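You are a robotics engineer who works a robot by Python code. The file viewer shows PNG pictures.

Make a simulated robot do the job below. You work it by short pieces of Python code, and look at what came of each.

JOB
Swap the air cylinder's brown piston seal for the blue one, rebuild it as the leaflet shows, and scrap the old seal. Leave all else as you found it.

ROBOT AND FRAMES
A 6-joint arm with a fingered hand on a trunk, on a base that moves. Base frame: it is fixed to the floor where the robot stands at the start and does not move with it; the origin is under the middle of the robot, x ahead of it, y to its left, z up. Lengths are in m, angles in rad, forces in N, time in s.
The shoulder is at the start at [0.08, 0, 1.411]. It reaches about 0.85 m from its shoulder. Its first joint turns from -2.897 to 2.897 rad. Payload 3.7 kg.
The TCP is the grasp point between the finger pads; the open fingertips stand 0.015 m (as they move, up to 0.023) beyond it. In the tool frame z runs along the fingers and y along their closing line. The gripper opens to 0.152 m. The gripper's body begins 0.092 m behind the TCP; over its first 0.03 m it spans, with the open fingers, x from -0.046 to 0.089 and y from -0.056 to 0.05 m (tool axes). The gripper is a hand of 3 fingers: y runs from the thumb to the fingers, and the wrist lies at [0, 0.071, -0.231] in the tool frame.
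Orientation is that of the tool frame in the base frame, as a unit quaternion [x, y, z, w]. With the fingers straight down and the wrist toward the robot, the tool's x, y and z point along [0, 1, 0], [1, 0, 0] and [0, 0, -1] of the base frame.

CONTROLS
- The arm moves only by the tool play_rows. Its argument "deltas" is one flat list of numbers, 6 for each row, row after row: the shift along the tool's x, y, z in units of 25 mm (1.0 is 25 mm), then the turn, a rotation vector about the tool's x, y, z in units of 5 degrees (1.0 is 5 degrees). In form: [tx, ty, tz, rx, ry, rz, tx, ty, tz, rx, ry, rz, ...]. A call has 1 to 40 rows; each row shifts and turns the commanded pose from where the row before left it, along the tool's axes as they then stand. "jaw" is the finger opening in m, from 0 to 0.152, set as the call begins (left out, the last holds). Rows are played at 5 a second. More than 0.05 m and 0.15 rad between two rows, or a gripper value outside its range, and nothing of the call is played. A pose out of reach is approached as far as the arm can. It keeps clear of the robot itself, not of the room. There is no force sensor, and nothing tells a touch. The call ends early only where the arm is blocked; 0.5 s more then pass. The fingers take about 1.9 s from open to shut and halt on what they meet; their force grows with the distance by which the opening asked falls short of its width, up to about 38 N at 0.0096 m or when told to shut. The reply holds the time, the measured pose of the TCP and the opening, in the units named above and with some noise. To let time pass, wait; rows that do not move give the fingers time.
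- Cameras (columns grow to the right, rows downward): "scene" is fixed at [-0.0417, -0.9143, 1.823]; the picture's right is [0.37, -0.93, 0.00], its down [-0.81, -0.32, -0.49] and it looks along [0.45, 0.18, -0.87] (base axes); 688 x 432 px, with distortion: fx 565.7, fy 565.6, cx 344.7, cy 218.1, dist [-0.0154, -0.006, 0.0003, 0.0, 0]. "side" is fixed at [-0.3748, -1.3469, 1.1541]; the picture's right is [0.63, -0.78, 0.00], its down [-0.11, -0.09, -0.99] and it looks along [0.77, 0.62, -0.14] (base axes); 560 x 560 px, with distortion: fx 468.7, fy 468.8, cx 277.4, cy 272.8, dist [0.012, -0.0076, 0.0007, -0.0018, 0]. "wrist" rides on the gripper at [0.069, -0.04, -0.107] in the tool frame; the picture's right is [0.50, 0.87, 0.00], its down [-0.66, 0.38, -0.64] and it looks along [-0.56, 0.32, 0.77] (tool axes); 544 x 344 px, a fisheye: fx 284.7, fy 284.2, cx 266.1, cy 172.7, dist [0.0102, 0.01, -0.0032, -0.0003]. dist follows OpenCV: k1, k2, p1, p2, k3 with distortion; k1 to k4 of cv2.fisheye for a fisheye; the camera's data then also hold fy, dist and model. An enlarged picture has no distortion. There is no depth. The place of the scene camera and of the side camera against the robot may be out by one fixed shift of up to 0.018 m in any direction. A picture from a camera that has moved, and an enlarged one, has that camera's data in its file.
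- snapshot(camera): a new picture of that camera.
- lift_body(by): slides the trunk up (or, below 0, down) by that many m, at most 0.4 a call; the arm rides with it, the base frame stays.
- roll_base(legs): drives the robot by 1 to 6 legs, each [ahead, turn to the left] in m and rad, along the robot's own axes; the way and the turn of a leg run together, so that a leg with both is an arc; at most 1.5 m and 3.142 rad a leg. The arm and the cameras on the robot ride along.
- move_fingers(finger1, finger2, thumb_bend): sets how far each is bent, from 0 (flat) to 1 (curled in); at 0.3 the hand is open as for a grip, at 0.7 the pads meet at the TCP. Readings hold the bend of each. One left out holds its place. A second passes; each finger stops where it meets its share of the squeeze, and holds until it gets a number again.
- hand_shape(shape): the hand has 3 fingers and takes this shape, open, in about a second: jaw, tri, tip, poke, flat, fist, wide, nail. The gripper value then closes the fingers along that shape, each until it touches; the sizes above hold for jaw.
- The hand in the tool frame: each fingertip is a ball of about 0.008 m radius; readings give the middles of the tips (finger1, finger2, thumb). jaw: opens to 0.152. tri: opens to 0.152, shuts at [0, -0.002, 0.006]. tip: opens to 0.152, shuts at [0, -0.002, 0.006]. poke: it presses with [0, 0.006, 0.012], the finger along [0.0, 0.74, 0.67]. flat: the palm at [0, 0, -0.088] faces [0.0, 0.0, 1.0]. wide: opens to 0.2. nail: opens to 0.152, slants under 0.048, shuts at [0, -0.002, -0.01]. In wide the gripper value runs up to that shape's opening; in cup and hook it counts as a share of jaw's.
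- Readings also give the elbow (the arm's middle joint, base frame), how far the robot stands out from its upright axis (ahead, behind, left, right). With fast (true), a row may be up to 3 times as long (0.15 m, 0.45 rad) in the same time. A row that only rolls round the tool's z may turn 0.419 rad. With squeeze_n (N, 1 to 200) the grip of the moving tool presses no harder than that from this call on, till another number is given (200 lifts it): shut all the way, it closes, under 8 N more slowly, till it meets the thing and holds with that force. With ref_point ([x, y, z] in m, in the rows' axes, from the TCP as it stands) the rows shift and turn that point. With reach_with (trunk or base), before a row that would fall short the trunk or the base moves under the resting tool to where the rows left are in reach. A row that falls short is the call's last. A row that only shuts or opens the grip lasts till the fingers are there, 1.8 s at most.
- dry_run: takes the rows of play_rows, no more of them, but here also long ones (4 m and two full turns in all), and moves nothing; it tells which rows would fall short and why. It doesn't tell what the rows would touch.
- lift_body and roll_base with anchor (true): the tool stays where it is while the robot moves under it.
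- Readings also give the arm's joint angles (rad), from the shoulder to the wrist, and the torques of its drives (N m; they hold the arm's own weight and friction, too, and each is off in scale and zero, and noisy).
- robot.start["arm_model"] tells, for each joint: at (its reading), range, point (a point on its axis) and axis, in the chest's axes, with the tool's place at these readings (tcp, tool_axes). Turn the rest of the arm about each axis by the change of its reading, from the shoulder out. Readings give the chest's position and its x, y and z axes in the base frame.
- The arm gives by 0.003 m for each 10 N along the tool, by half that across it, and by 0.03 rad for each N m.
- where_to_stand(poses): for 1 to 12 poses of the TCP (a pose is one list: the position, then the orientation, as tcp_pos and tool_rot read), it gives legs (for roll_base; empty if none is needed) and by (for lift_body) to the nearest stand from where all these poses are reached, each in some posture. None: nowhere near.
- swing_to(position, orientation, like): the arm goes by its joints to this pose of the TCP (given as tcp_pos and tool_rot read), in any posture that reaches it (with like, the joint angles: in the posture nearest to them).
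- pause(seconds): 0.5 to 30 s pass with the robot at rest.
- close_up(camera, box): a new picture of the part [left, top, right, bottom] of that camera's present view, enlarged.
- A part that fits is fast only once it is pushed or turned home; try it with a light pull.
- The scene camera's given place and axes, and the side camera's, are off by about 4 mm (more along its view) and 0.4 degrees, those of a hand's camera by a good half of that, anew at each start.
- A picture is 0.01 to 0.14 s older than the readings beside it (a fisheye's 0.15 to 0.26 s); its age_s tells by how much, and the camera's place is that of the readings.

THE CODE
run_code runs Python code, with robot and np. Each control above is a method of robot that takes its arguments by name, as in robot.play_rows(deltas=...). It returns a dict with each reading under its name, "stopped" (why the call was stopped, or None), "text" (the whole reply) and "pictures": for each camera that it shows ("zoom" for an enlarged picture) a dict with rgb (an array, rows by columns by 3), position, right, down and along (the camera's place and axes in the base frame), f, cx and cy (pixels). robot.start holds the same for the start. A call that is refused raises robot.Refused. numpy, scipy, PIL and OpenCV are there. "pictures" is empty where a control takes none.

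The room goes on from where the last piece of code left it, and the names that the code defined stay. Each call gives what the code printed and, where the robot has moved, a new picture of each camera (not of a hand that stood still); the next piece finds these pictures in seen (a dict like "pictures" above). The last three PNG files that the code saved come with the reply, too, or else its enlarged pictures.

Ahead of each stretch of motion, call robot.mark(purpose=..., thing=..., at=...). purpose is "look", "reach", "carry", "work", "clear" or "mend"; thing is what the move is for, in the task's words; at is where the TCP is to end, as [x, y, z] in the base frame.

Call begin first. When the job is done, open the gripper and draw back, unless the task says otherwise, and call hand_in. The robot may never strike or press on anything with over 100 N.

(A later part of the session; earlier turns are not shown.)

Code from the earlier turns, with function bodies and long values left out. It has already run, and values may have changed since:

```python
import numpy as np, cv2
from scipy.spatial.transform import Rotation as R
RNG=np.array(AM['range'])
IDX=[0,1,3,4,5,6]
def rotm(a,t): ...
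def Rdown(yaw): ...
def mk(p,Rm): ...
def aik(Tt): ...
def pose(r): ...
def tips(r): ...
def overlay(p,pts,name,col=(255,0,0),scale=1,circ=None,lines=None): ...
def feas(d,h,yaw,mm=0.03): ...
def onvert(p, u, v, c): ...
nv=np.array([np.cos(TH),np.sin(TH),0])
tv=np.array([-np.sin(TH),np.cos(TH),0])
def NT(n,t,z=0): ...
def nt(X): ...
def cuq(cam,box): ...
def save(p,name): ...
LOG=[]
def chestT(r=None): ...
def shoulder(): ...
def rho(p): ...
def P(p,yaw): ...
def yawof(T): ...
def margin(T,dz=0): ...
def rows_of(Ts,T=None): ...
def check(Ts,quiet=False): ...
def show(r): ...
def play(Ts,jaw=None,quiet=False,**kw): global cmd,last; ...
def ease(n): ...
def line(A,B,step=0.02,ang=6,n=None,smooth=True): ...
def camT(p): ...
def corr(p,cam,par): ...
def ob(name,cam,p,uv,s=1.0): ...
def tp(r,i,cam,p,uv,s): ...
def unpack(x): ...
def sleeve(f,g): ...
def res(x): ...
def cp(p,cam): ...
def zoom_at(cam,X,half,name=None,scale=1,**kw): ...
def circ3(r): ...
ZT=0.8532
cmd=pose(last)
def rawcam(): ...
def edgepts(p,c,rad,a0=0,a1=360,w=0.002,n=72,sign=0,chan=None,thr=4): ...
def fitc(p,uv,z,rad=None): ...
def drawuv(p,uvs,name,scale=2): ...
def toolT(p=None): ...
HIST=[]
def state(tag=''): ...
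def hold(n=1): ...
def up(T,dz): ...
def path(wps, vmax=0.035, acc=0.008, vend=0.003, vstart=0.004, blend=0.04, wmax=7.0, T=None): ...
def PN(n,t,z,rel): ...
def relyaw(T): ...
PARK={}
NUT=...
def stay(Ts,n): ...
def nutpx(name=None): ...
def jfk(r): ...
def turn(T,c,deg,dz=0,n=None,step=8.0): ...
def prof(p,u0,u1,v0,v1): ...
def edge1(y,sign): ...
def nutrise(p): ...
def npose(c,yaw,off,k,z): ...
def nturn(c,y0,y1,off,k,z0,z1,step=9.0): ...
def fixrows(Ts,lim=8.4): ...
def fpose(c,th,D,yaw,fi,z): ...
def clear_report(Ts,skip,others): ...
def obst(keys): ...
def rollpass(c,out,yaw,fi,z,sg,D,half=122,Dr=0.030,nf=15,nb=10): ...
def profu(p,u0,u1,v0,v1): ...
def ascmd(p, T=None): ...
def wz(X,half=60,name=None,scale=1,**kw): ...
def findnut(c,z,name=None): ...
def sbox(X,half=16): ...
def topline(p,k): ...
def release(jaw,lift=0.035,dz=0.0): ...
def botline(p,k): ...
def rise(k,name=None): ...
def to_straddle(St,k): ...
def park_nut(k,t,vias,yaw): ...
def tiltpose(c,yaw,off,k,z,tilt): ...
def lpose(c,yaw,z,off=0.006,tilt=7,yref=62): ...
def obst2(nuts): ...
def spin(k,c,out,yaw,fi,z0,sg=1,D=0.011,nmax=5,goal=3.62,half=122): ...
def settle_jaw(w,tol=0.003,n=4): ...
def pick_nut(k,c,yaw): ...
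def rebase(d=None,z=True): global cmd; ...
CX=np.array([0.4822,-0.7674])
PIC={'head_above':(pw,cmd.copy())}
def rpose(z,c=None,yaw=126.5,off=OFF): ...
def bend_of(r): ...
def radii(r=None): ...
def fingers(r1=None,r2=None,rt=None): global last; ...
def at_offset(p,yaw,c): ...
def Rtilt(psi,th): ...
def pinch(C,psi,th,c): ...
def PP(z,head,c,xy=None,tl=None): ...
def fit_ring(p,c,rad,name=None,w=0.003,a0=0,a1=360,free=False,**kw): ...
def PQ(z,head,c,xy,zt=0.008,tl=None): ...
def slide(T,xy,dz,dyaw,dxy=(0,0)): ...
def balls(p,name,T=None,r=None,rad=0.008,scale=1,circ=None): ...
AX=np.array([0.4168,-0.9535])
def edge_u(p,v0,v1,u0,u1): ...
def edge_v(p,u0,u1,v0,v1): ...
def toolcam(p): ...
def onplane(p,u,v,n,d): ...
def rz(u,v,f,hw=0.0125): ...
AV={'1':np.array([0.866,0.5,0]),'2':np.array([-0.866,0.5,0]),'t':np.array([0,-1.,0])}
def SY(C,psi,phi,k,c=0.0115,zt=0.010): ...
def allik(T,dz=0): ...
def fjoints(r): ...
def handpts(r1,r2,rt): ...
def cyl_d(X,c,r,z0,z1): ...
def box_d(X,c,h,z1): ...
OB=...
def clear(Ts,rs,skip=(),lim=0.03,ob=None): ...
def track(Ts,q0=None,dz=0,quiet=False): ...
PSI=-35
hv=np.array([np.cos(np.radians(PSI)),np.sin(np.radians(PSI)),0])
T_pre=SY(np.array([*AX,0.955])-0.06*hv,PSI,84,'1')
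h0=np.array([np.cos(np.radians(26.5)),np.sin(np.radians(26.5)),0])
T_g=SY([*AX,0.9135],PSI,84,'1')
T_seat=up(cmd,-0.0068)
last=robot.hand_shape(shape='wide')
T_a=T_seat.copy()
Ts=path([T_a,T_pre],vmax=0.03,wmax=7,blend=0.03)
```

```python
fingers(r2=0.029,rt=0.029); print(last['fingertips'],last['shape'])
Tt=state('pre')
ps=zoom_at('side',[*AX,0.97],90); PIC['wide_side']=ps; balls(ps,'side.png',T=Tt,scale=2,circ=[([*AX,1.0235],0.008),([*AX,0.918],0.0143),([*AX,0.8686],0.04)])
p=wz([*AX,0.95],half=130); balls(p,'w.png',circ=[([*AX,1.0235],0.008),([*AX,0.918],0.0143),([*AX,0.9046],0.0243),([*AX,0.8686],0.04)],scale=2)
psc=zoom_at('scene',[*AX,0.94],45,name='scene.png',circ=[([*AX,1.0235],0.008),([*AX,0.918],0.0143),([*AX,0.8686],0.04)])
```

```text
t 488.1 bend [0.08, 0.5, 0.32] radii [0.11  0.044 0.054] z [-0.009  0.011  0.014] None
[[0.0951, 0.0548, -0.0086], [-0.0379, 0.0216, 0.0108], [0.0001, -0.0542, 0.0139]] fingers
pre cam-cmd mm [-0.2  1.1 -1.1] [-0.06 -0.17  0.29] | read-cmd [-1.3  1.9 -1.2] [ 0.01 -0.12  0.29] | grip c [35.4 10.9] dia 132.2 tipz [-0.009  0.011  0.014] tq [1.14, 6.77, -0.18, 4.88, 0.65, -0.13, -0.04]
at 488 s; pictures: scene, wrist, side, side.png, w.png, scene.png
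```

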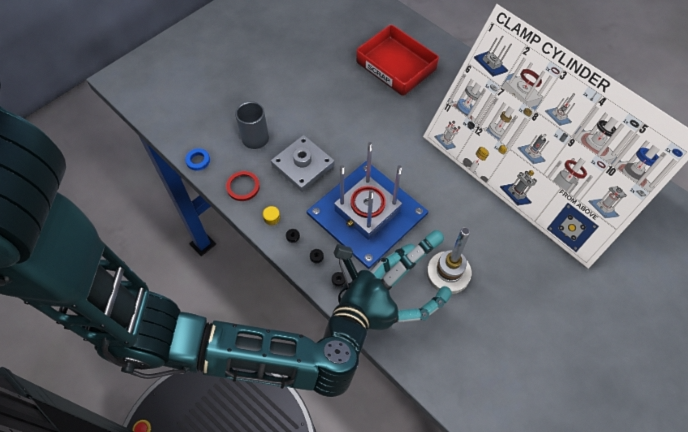

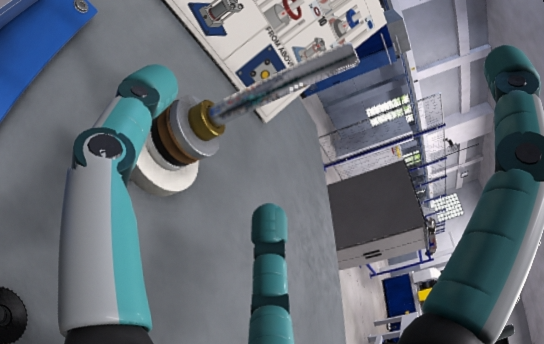

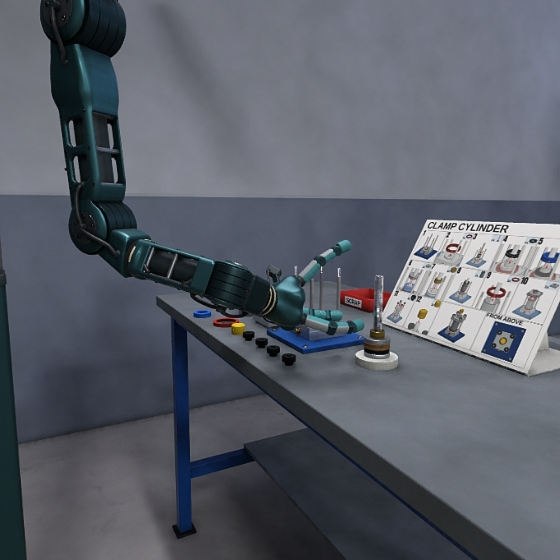

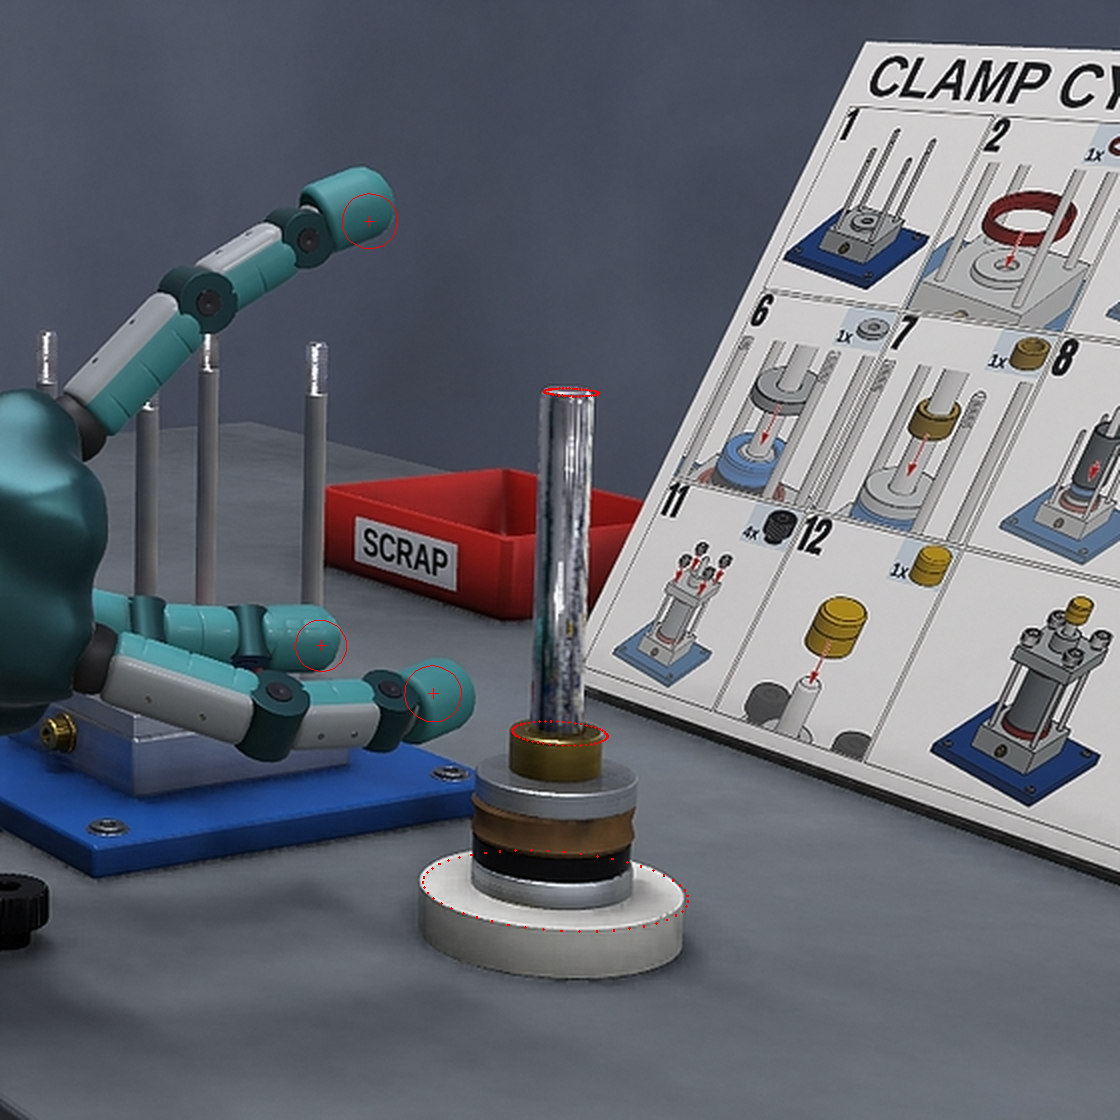

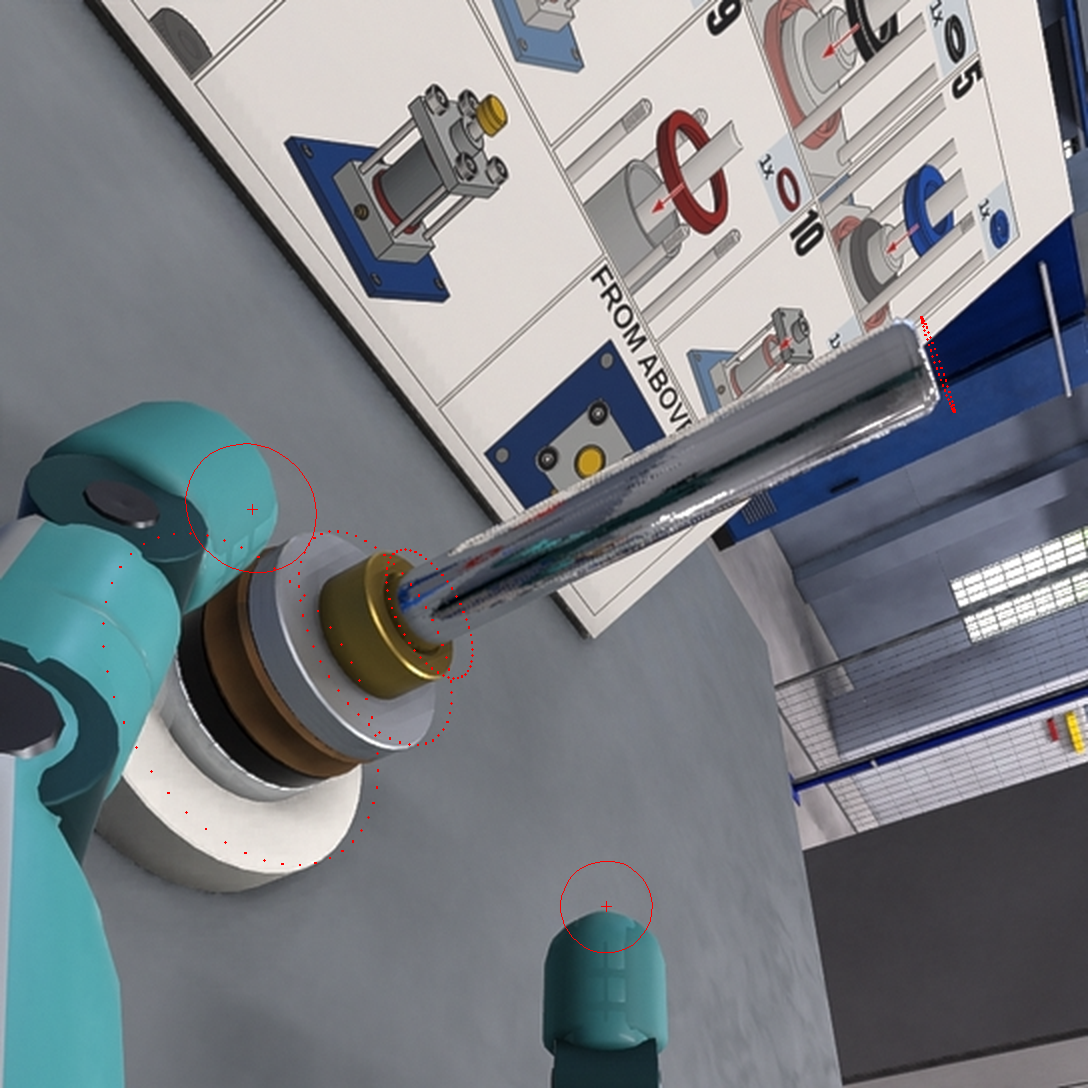

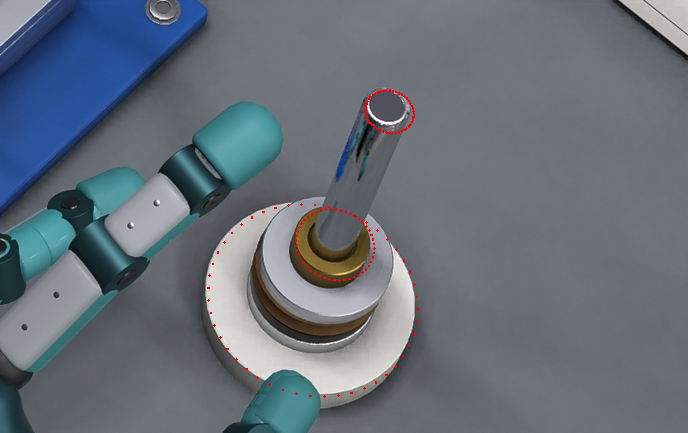

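```python
AX=np.array([0.4164,-0.9524])
Ts=path([SY(np.array([*AX,0.932])-0.032*hv,PSI,84,'1')],vmax=0.006,wmax=7,vend=0.005,acc=0.004)
robot.mark(purpose='reach',thing='brass bush, with a finger over the rod top',at=list(SY([*AX,0.911],PSI,84,'1')[:3,3]))
play(Ts,quiet=True); print(last['time_s'],radii(),np.array(last['fingertips'])[:,2])
if radii()[1:].min()<0.026: play(hold(3),quiet=True); print(last['time_s'],radii())
if radii()[1:].min()>0.026:
    Ts=stay(path([SY(np.array([*AX,0.919]),PSI,84,'1')],vmax=0.008,vstart=0.005),2); play(Ts)
    Tt=state('flank'); print(radii(),last['fingertips'])
    ps=zoom_at('side',[*AX,0.97],55); balls(ps,'side.png',T=Tt,scale=2,circ=[([*AX,1.0235],0.008),([*AX,0.918],0.0143)])
    p=wz([*AX,0.93],half=110); balls(p,'w.png',circ=[([*AX,1.0235],0.008),([*AX,0.918],0.0143),([*AX,0.9046],0.0243),([*AX,0.8686],0.04)],scale=2)
    psc=zoom_at('scene',[*AX,0.96],36); balls(psc,'scene.png',T=Tt,circ=[([*AX,1.0235],0.008),([*AX,0.918],0.0143),([*AX,0.8686],0.04)])
```

```text
489.9 [0.11  0.031 0.03 ] [-0.009  0.007  0.006]
t 491.5 tcp [ 0.41  -0.946  0.931] yaw -121.44 err mm [ 1.3  1.6 -0.4] deg [0.04 0.08 0.06] w 0.1137 bend [0.08, 0.58, 0.58] chest z 1.4538 stop None
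flank cam-cmd mm [-1.3  1.4  0.5] [-0.09 -0.16  0.32] | read-cmd [ 1.3  1.6 -0.4] [0.04 0.08 0.06] | grip c [38.2 22.6] dia 114.8 tipz [-0.009  0.007  0.006] tq [1.25, 9.03, -0.35, 4.71, 0.52, -0.39, -0.02]
[0.11  0.031 0.03 ] [[0.0951, 0.0548, -0.0086], [-0.0269, 0.0162, 0.0066], [-0.0002, -0.0303, 0.0057]]
at 491 s; pictures: scene, wrist, side, side.png, w.png, scene.png
```

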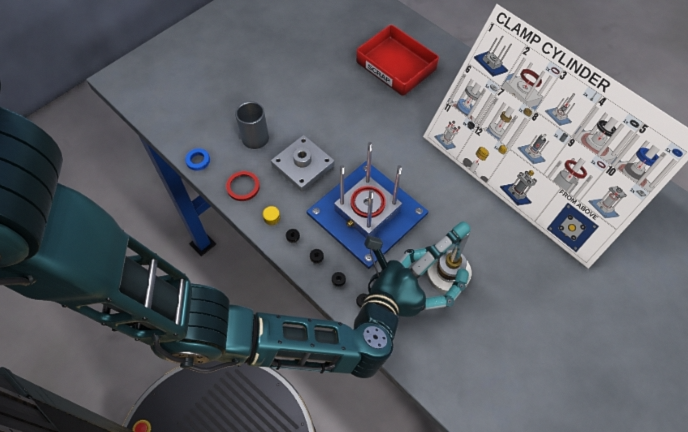

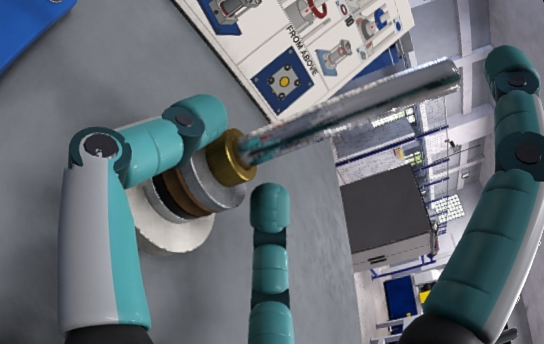

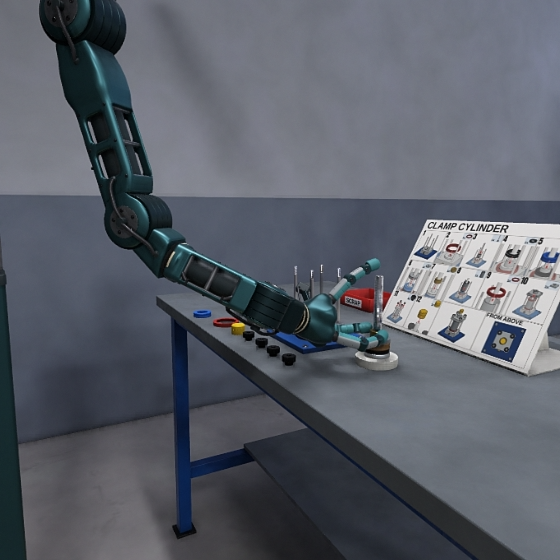

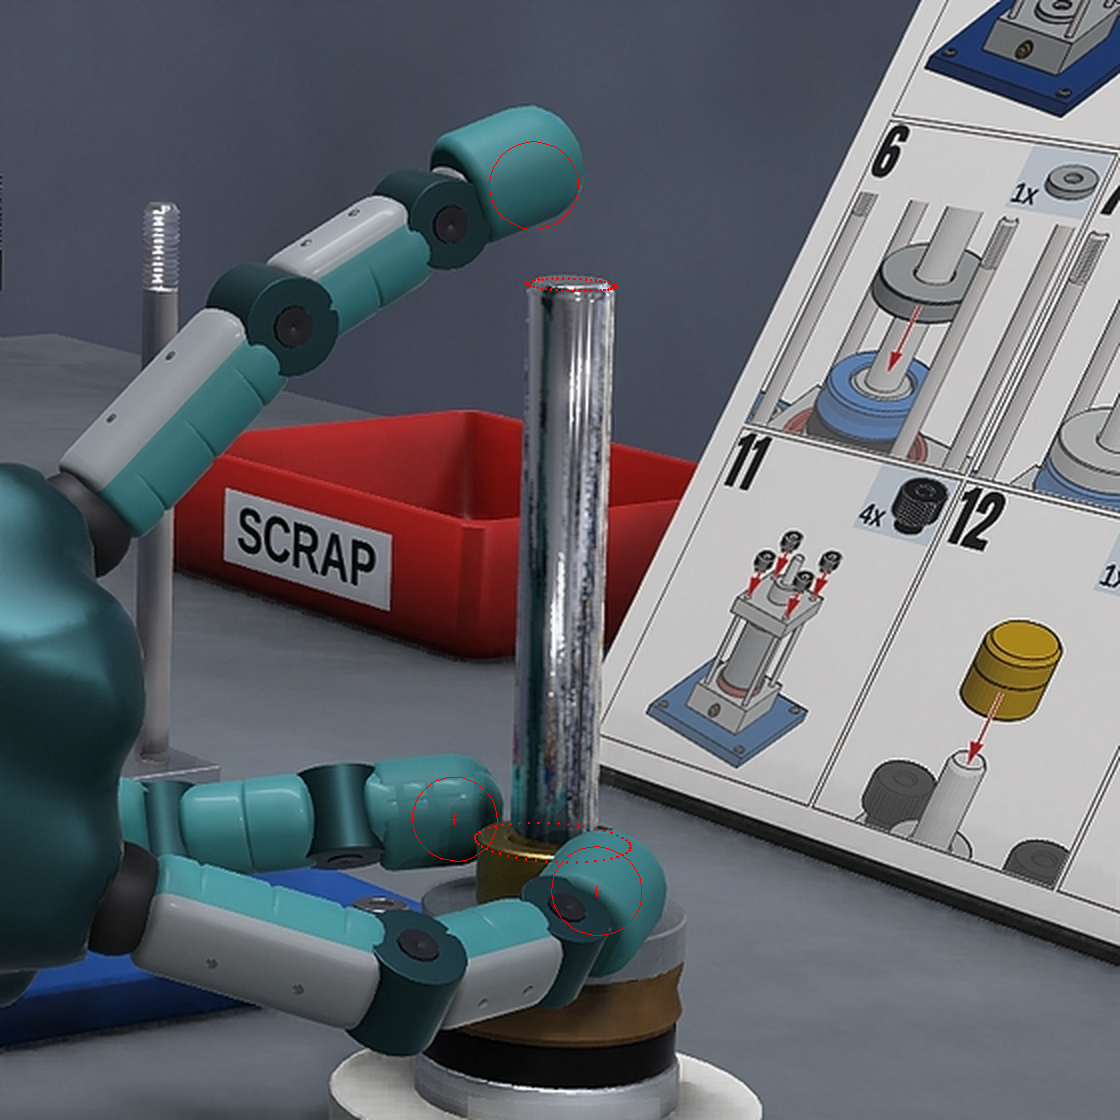

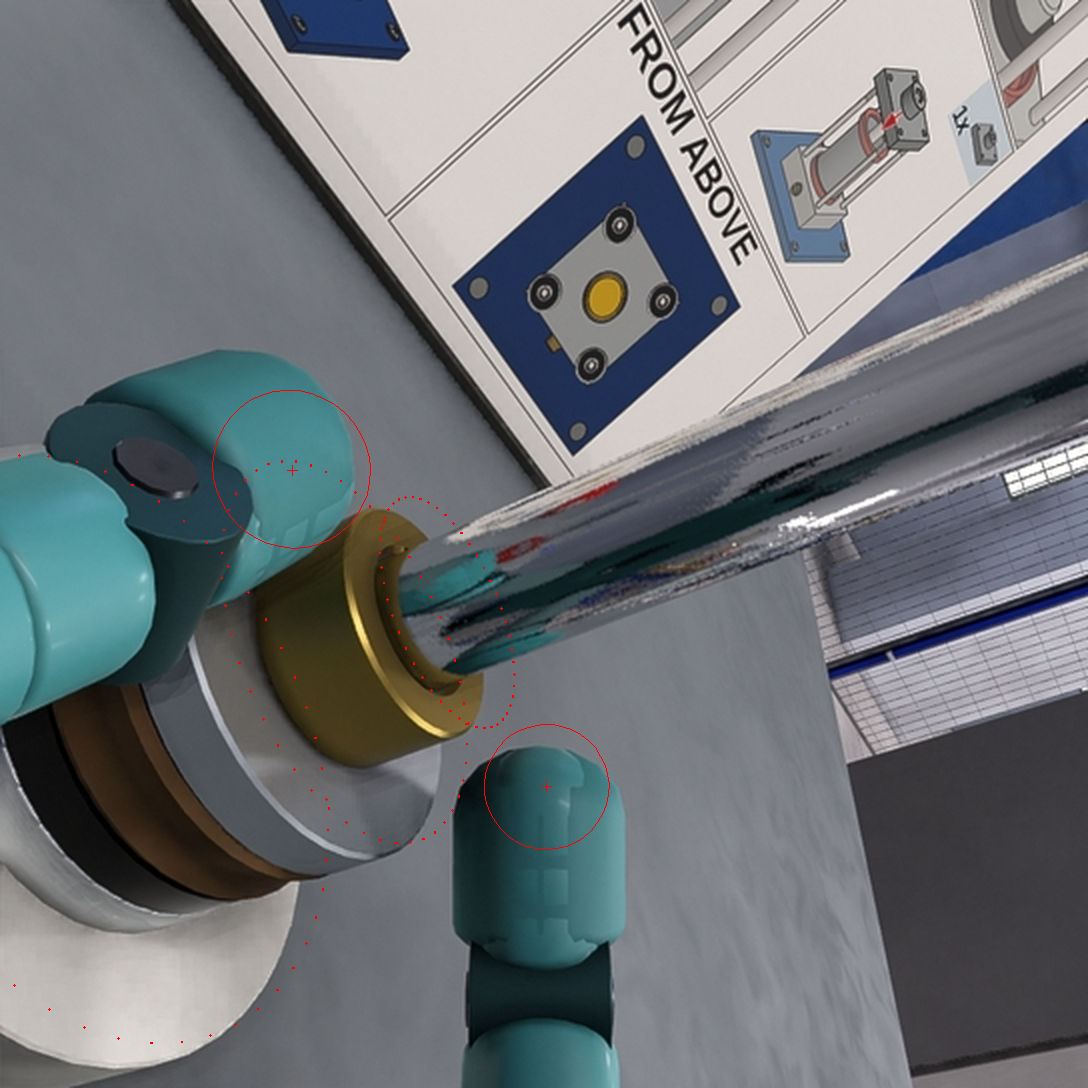

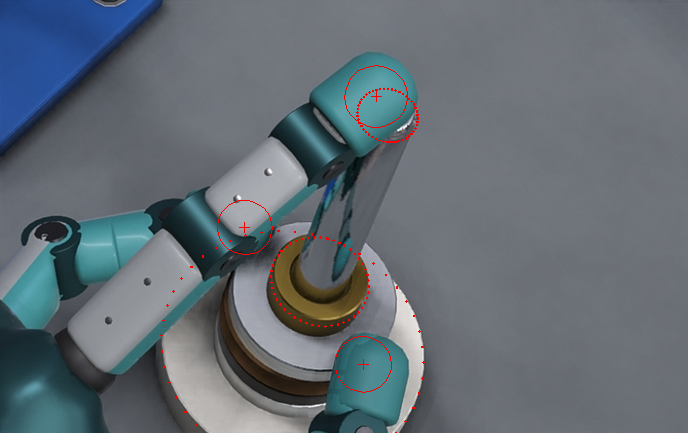

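```python
fingers(r2=0.026,rt=0.026); print(last['fingertips'])
AXc=AX+0.0015*hv[:2]
Ts=stay(path([SY([*AXc,0.9125],PSI,82.5,'1')],vmax=0.003),2); play(Ts,squeeze_n=200)
Tt=state('down'); print(radii(),last['fingertips'])
ps=zoom_at('side',[*AX,0.97],45); PIC['sy0']=ps; balls(ps,'side.png',T=Tt,scale=2,circ=[([*AX,1.0235],0.008),([*AX,0.918],0.0143)])
p=wz([*AX,0.915],half=60); balls(p,'w.png',scale=1)
psc=zoom_at('scene',[*AX,0.96],36); balls(psc,'scene.png',T=Tt,circ=[([*AX,1.0235],0.008),([*AX,0.918],0.0143),([*AX,0.8686],0.04)])
```

```text
t 492.3 bend [0.08, 0.6, 0.6] radii [0.11  0.027 0.027] z [-0.009  0.006  0.006] None
[[0.0951, 0.0548, -0.0086], [-0.0232, 0.0136, 0.0065], [-0.0013, -0.0273, 0.0059]]
t 493.4 tcp [ 0.41  -0.947  0.926] yaw -120.57 err mm [-0.3  1.4  0.6] deg [ 0.15 -0.34  0.24] w 0.111 bend [0.08, 0.6, 0.6] chest z 1.4538 stop None
down cam-cmd mm [-1.8  1.9  0.3] [ 0.13 -0.26  0.29] | read-cmd [-0.3  1.4  0.6] [ 0.15 -0.34  0.24] | grip c [40.4 21.4] dia 112.2 tipz [-0.009  0.006  0.006] tq [1.12, 10.44, 0.03, 4.59, 0.54, -0.36, -0.06]
[0.11  0.027 0.027] [[0.0951, 0.0548, -0.0086], [-0.0232, 0.0136, 0.0065], [-0.0013, -0.0273, 0.0059]]
at 493 s; pictures: scene, wrist, side, side.png, w.png, scene.png
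```

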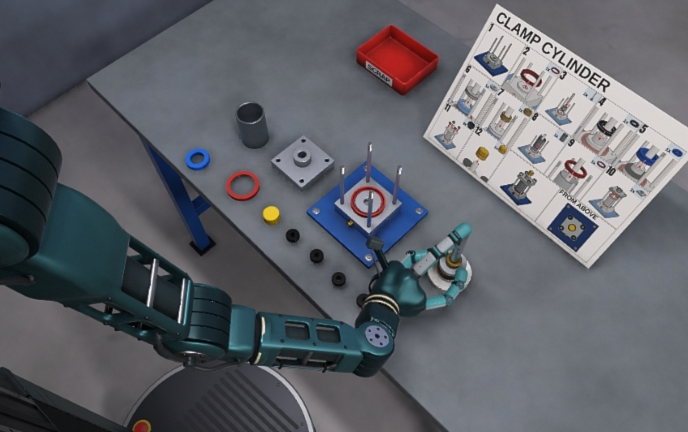

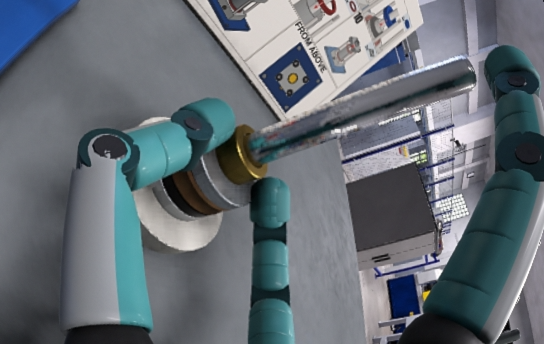

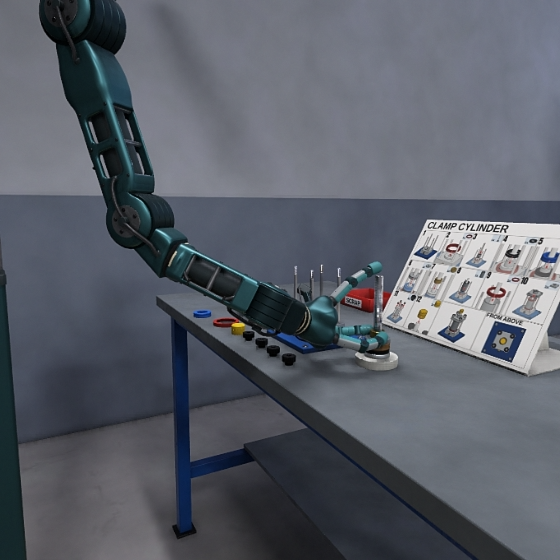

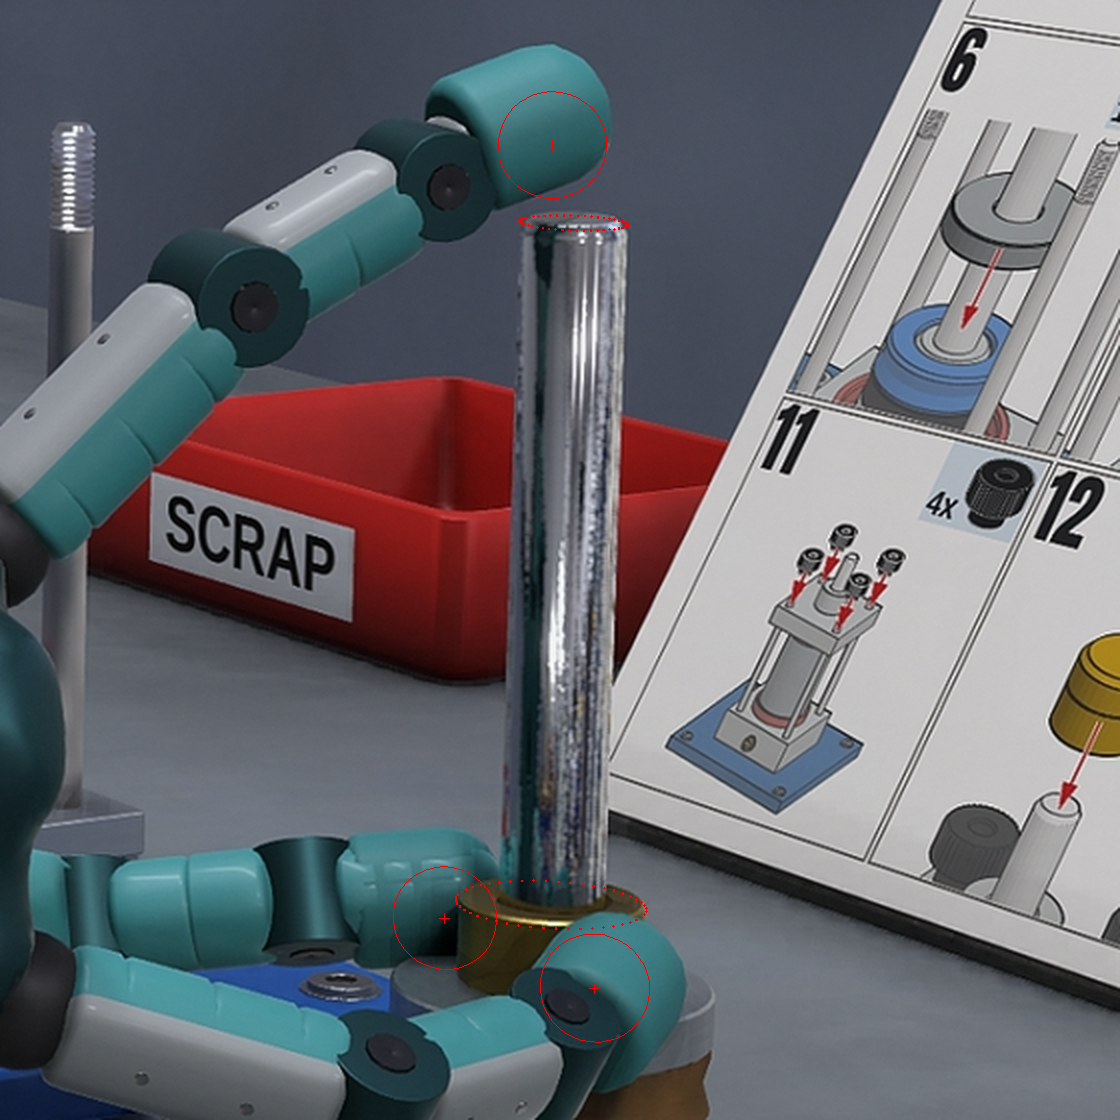

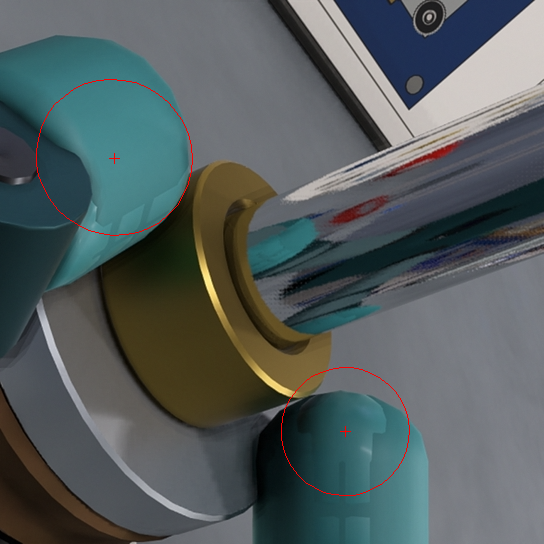

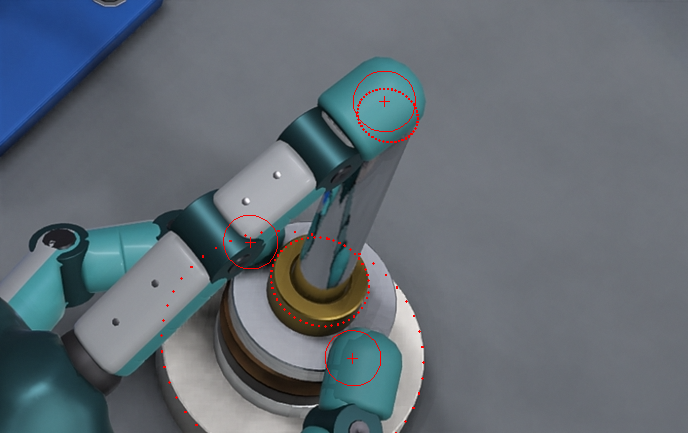

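```python
AXc=AX+0.0025*hv[:2]
play([SY([*AXc,0.9113],PSI,82.5,'1')],quiet=True)
fingers(r2=0.014,rt=0.0185); print(last['fingertips'])
play(hold(2),quiet=True); Tt=state('pinch'); print(radii(),last['fingertips'])
ps=zoom_at('side',[*AX,0.96],55); PIC['sy1']=ps; balls(ps,'side.png',T=Tt,scale=2,circ=[([*AX,1.0235],0.008),([*AX,0.918],0.0143),([*AX,0.8686],0.04)])
p=wz([*AX,0.915],half=60); balls(p,'w.png',scale=1)
psc=zoom_at('scene',[*AX,0.96],36); balls(psc,'scene.png',T=Tt,circ=[([*AX,1.0235],0.008),([*AX,0.918],0.0143),([*AX,0.8686],0.04)])
```

```text
t 495.2 bend [0.08, 0.62, 0.64] radii [0.11  0.021 0.023] z [-0.009  0.01   0.008] None
[[0.0951, 0.0548, -0.0086], [-0.018, 0.0101, 0.0099], [0.0001, -0.0226, 0.0078]]
pinch cam-cmd mm [-0.8  0.8  0.8] [ 0.13 -0.28  0.26] | read-cmd [-1.   1.1  0.2] [ 0.22 -0.38  0.15] | grip c [42.6 22.3] dia 107.6 tipz [-0.009  0.01   0.008] tq [0.62, 11.29, -0.3, 5.16, 0.83, -0.41, -0.28]
[0.11  0.021 0.023] [[0.0951, 0.0548, -0.0086], [-0.018, 0.0101, 0.0099], [0.0001, -0.0226, 0.0078]]
at 496 s; pictures: scene, wrist, side, side.png, w.png, scene.png
```

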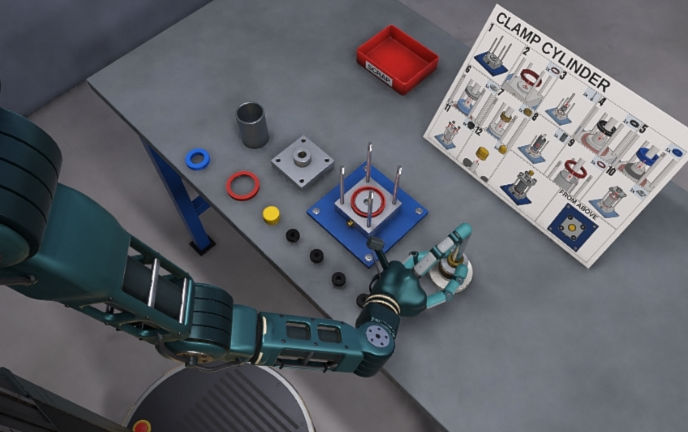

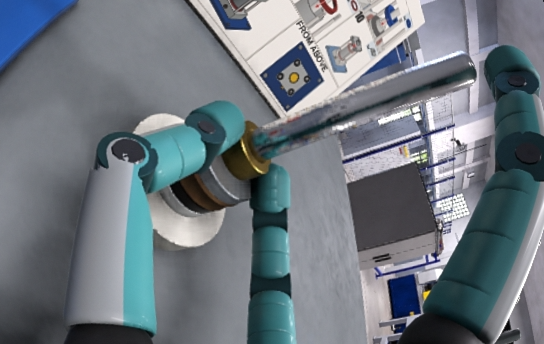

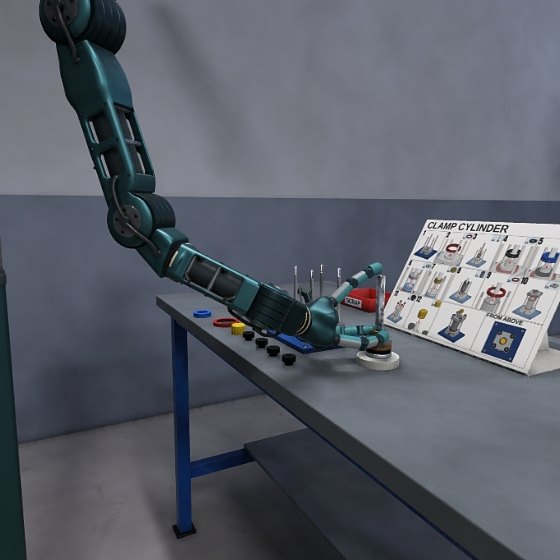

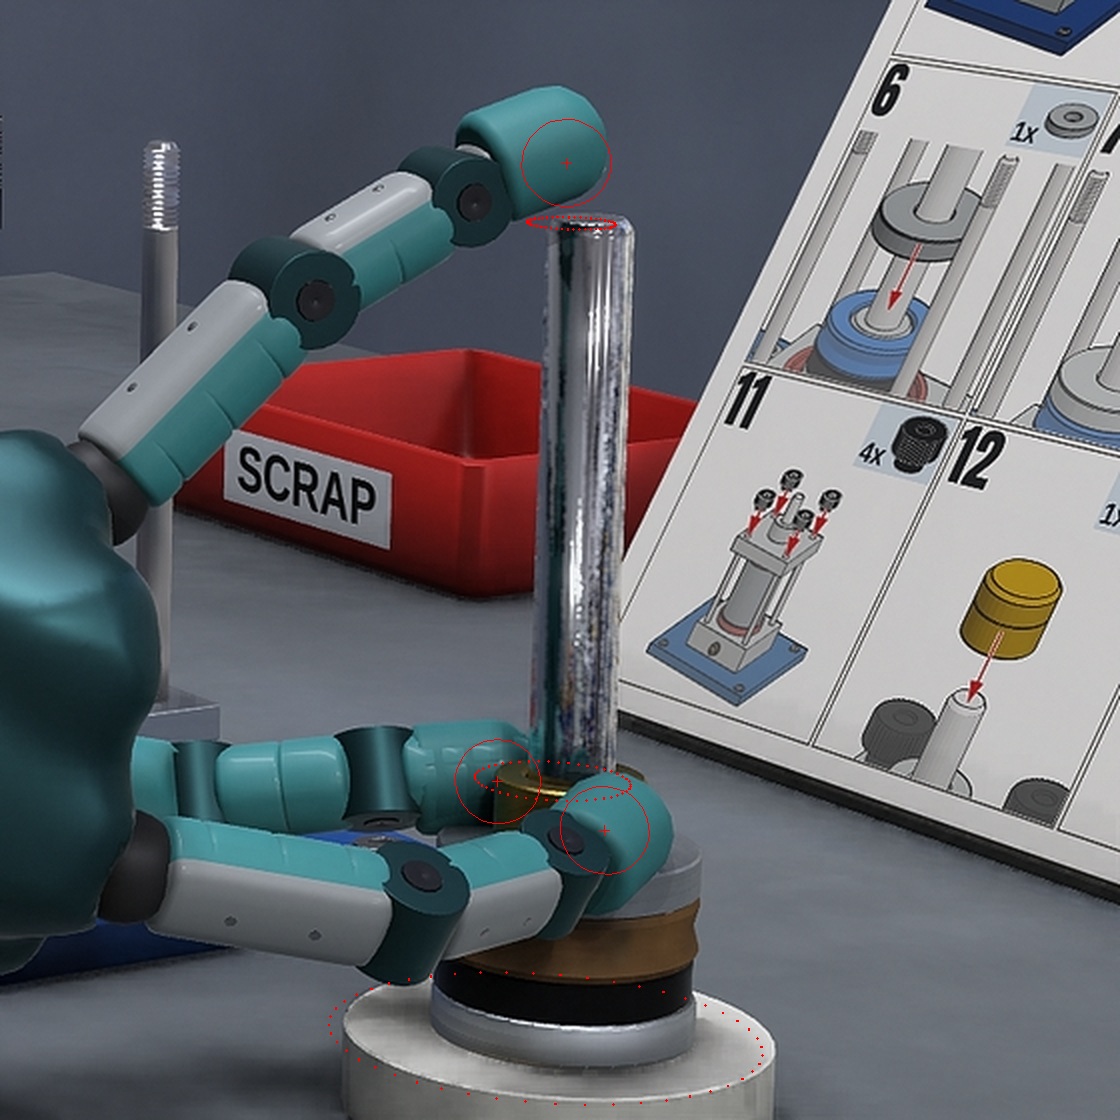

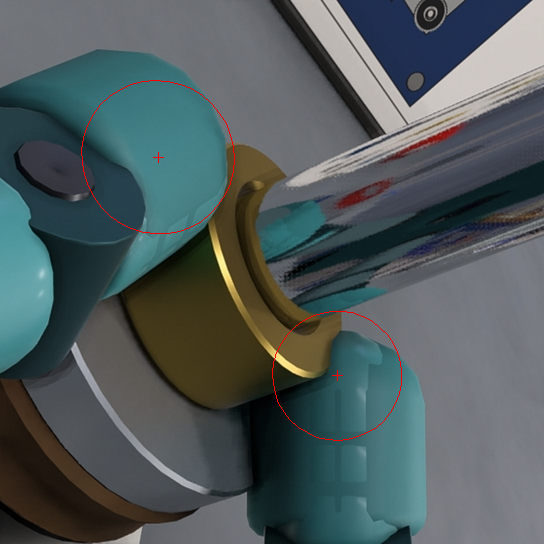

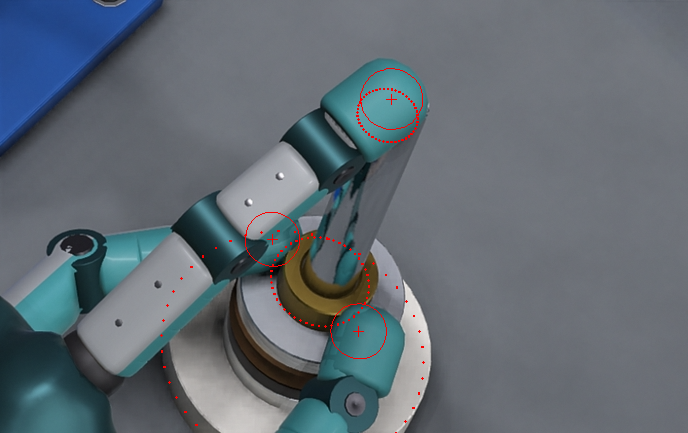

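```python
robot.mark(purpose='work',thing='brass bush: hold the rod down and pull the bush off its seat',at=list(up(cmd,0.01)[:3,3]))
fingers(r1=0.084); print(last['fingertips'])
Tt=state('press'); G_sy=cmd.copy()
ps=zoom_at('side',[*AX,0.96],55); PIC['sy2']=ps; balls(ps,'side.png',T=Tt,scale=2,circ=[([*AX,1.0235],0.008),([*AX,0.918],0.0143),([*AX,0.8686],0.04)])
p=wz([*AX,0.915],half=60); balls(p,'w.png',scale=1)
```

```text
t 496.5 bend [0.16, 0.62, 0.64] radii [0.101 0.021 0.023] z [-0.002  0.011  0.008] None
[[0.0875, 0.0499, -0.002], [-0.0182, 0.0097, 0.0105], [0.0001, -0.0226, 0.0078]]
press cam-cmd mm [-0.9  0.6  2.5] [-0.3  -0.67  0.37] | read-cmd [-0.8  1.7  3.4] [-0.28 -0.61  0.36] | grip c [38.2 20.3] dia 98.9 tipz [-0.002  0.011  0.008] tq [0.93, 8.36, -0.2, 3.27, 0.1, -0.24, 0.38]
at 497 s; pictures: scene, wrist, side, side.png, w.png
```

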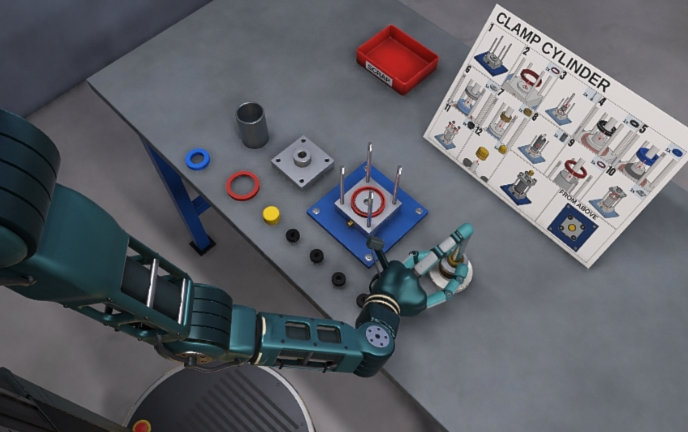

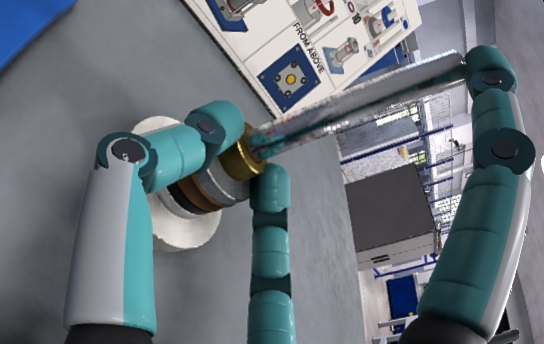

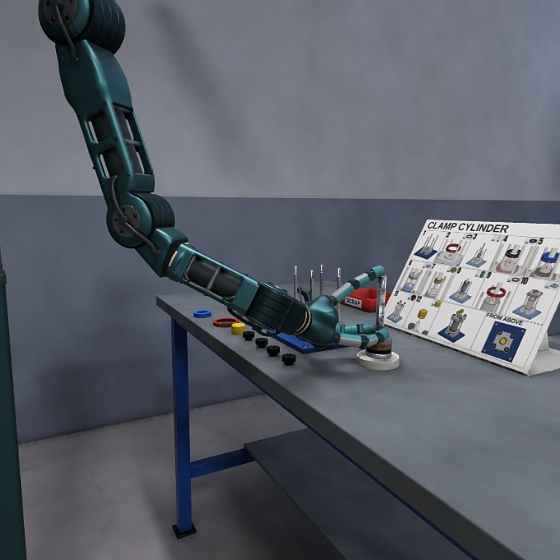

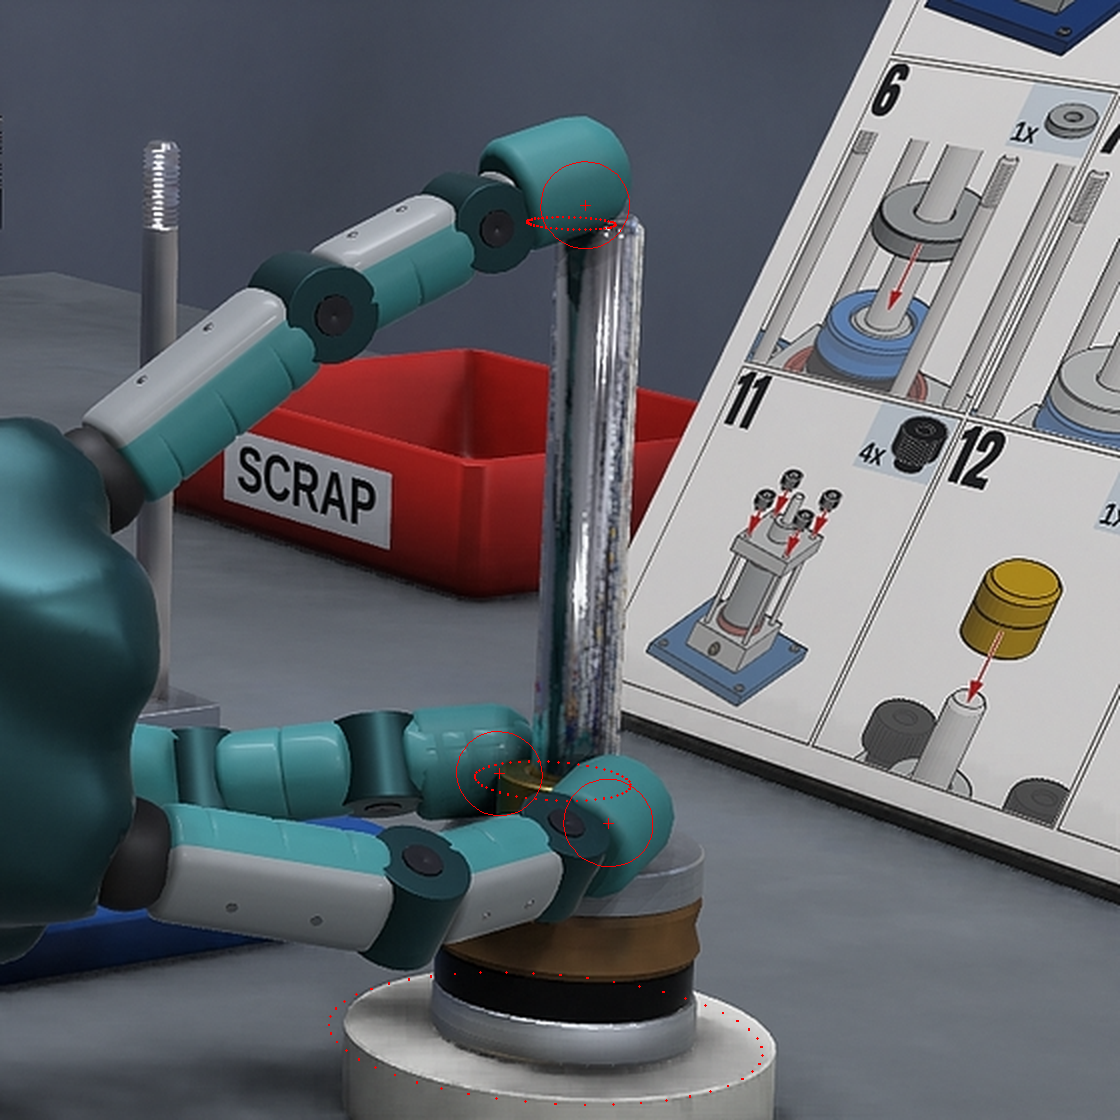

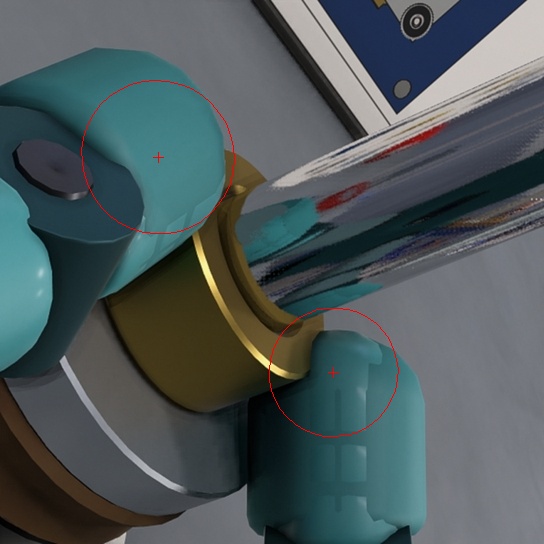

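```python
robot.mark(purpose='mend',thing='brass bush, take it lower again',at=list(cmd[:3,3]))
fingers(r2=0.027,rt=0.027); print(last['fingertips'])
Tt=state('presser only')
def wrench(r):
    # vertical force at the rod axis that explains the torques: levers of each joint
    q=np.array(r['joint angles']); T=pose(r); out=[]
    o=allik(T); m,q0=min(o,key=lambda t:np.abs(t[1]-q).sum())
    J=[]
    for i in range(6):
        d=np.zeros(6); d[i]=1e-5; U=T.copy()
        if i<3: U[:3,3]+=d[:3]
        else:
            Rr=R.from_rotvec(d[3:]).as_matrix(); c=np.array([*AX,0.95]); U[:3,:3]=Rr@T[:3,:3]; U[:3,3]=Rr@(T[:3,3]-c)+c
        m,q1=min(allik(U),key=lambda t:np.abs(t[1]-q0).sum()); J.append((q1-q0)[IDX]/1e-5)
    return np.linalg.inv(np.array(J).T)
Jm=wrench(last); print('levers for Fz',Jm[2])
for h in HIST[-5:]: print(h[0],np.array(h[4]['joint torques'])[IDX])
ps=zoom_at('side',[*AX,0.96],55); PIC['sy3']=ps; balls(ps,'side.png',T=Tt,scale=2,circ=[([*AX,1.0235],0.008),([*AX,0.918],0.0143),([*AX,0.8686],0.04)])
```

```text
t 497.8 bend [0.13, 0.62, 0.62] radii [0.105 0.021 0.026] z [-0.004  0.01   0.008] None
[[0.0905, 0.0524, -0.0041], [-0.0184, 0.0111, 0.0104], [0.0011, -0.0259, 0.0084]]
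presser only cam-cmd mm [-2.1  2.3  0.3] [-0.02 -0.45  0.24] | read-cmd [-1.4  1.6  1.1] [ 0.02 -0.49  0.21] | grip c [41.  18.8] dia 103.7 tipz [-0.004  0.01   0.008] tq [0.12, 9.93, -0.34, 3.54, 0.43, -0.32, 0.15]
levers for Fz [-0.     0.482  0.389  0.161 -0.021 -0.086]
flank [ 1.25  9.03  4.71  0.52 -0.39 -0.02]
down [ 1.12 10.44  4.59  0.54 -0.36 -0.06]
pinch [ 0.62 11.29  5.16  0.83 -0.41 -0.28]
press [ 0.93  8.36  3.27  0.1  -0.24  0.38]
presser only [ 0.12  9.93  3.54  0.43 -0.32  0.15]
at 498 s; pictures: scene, wrist, side, side.png
```

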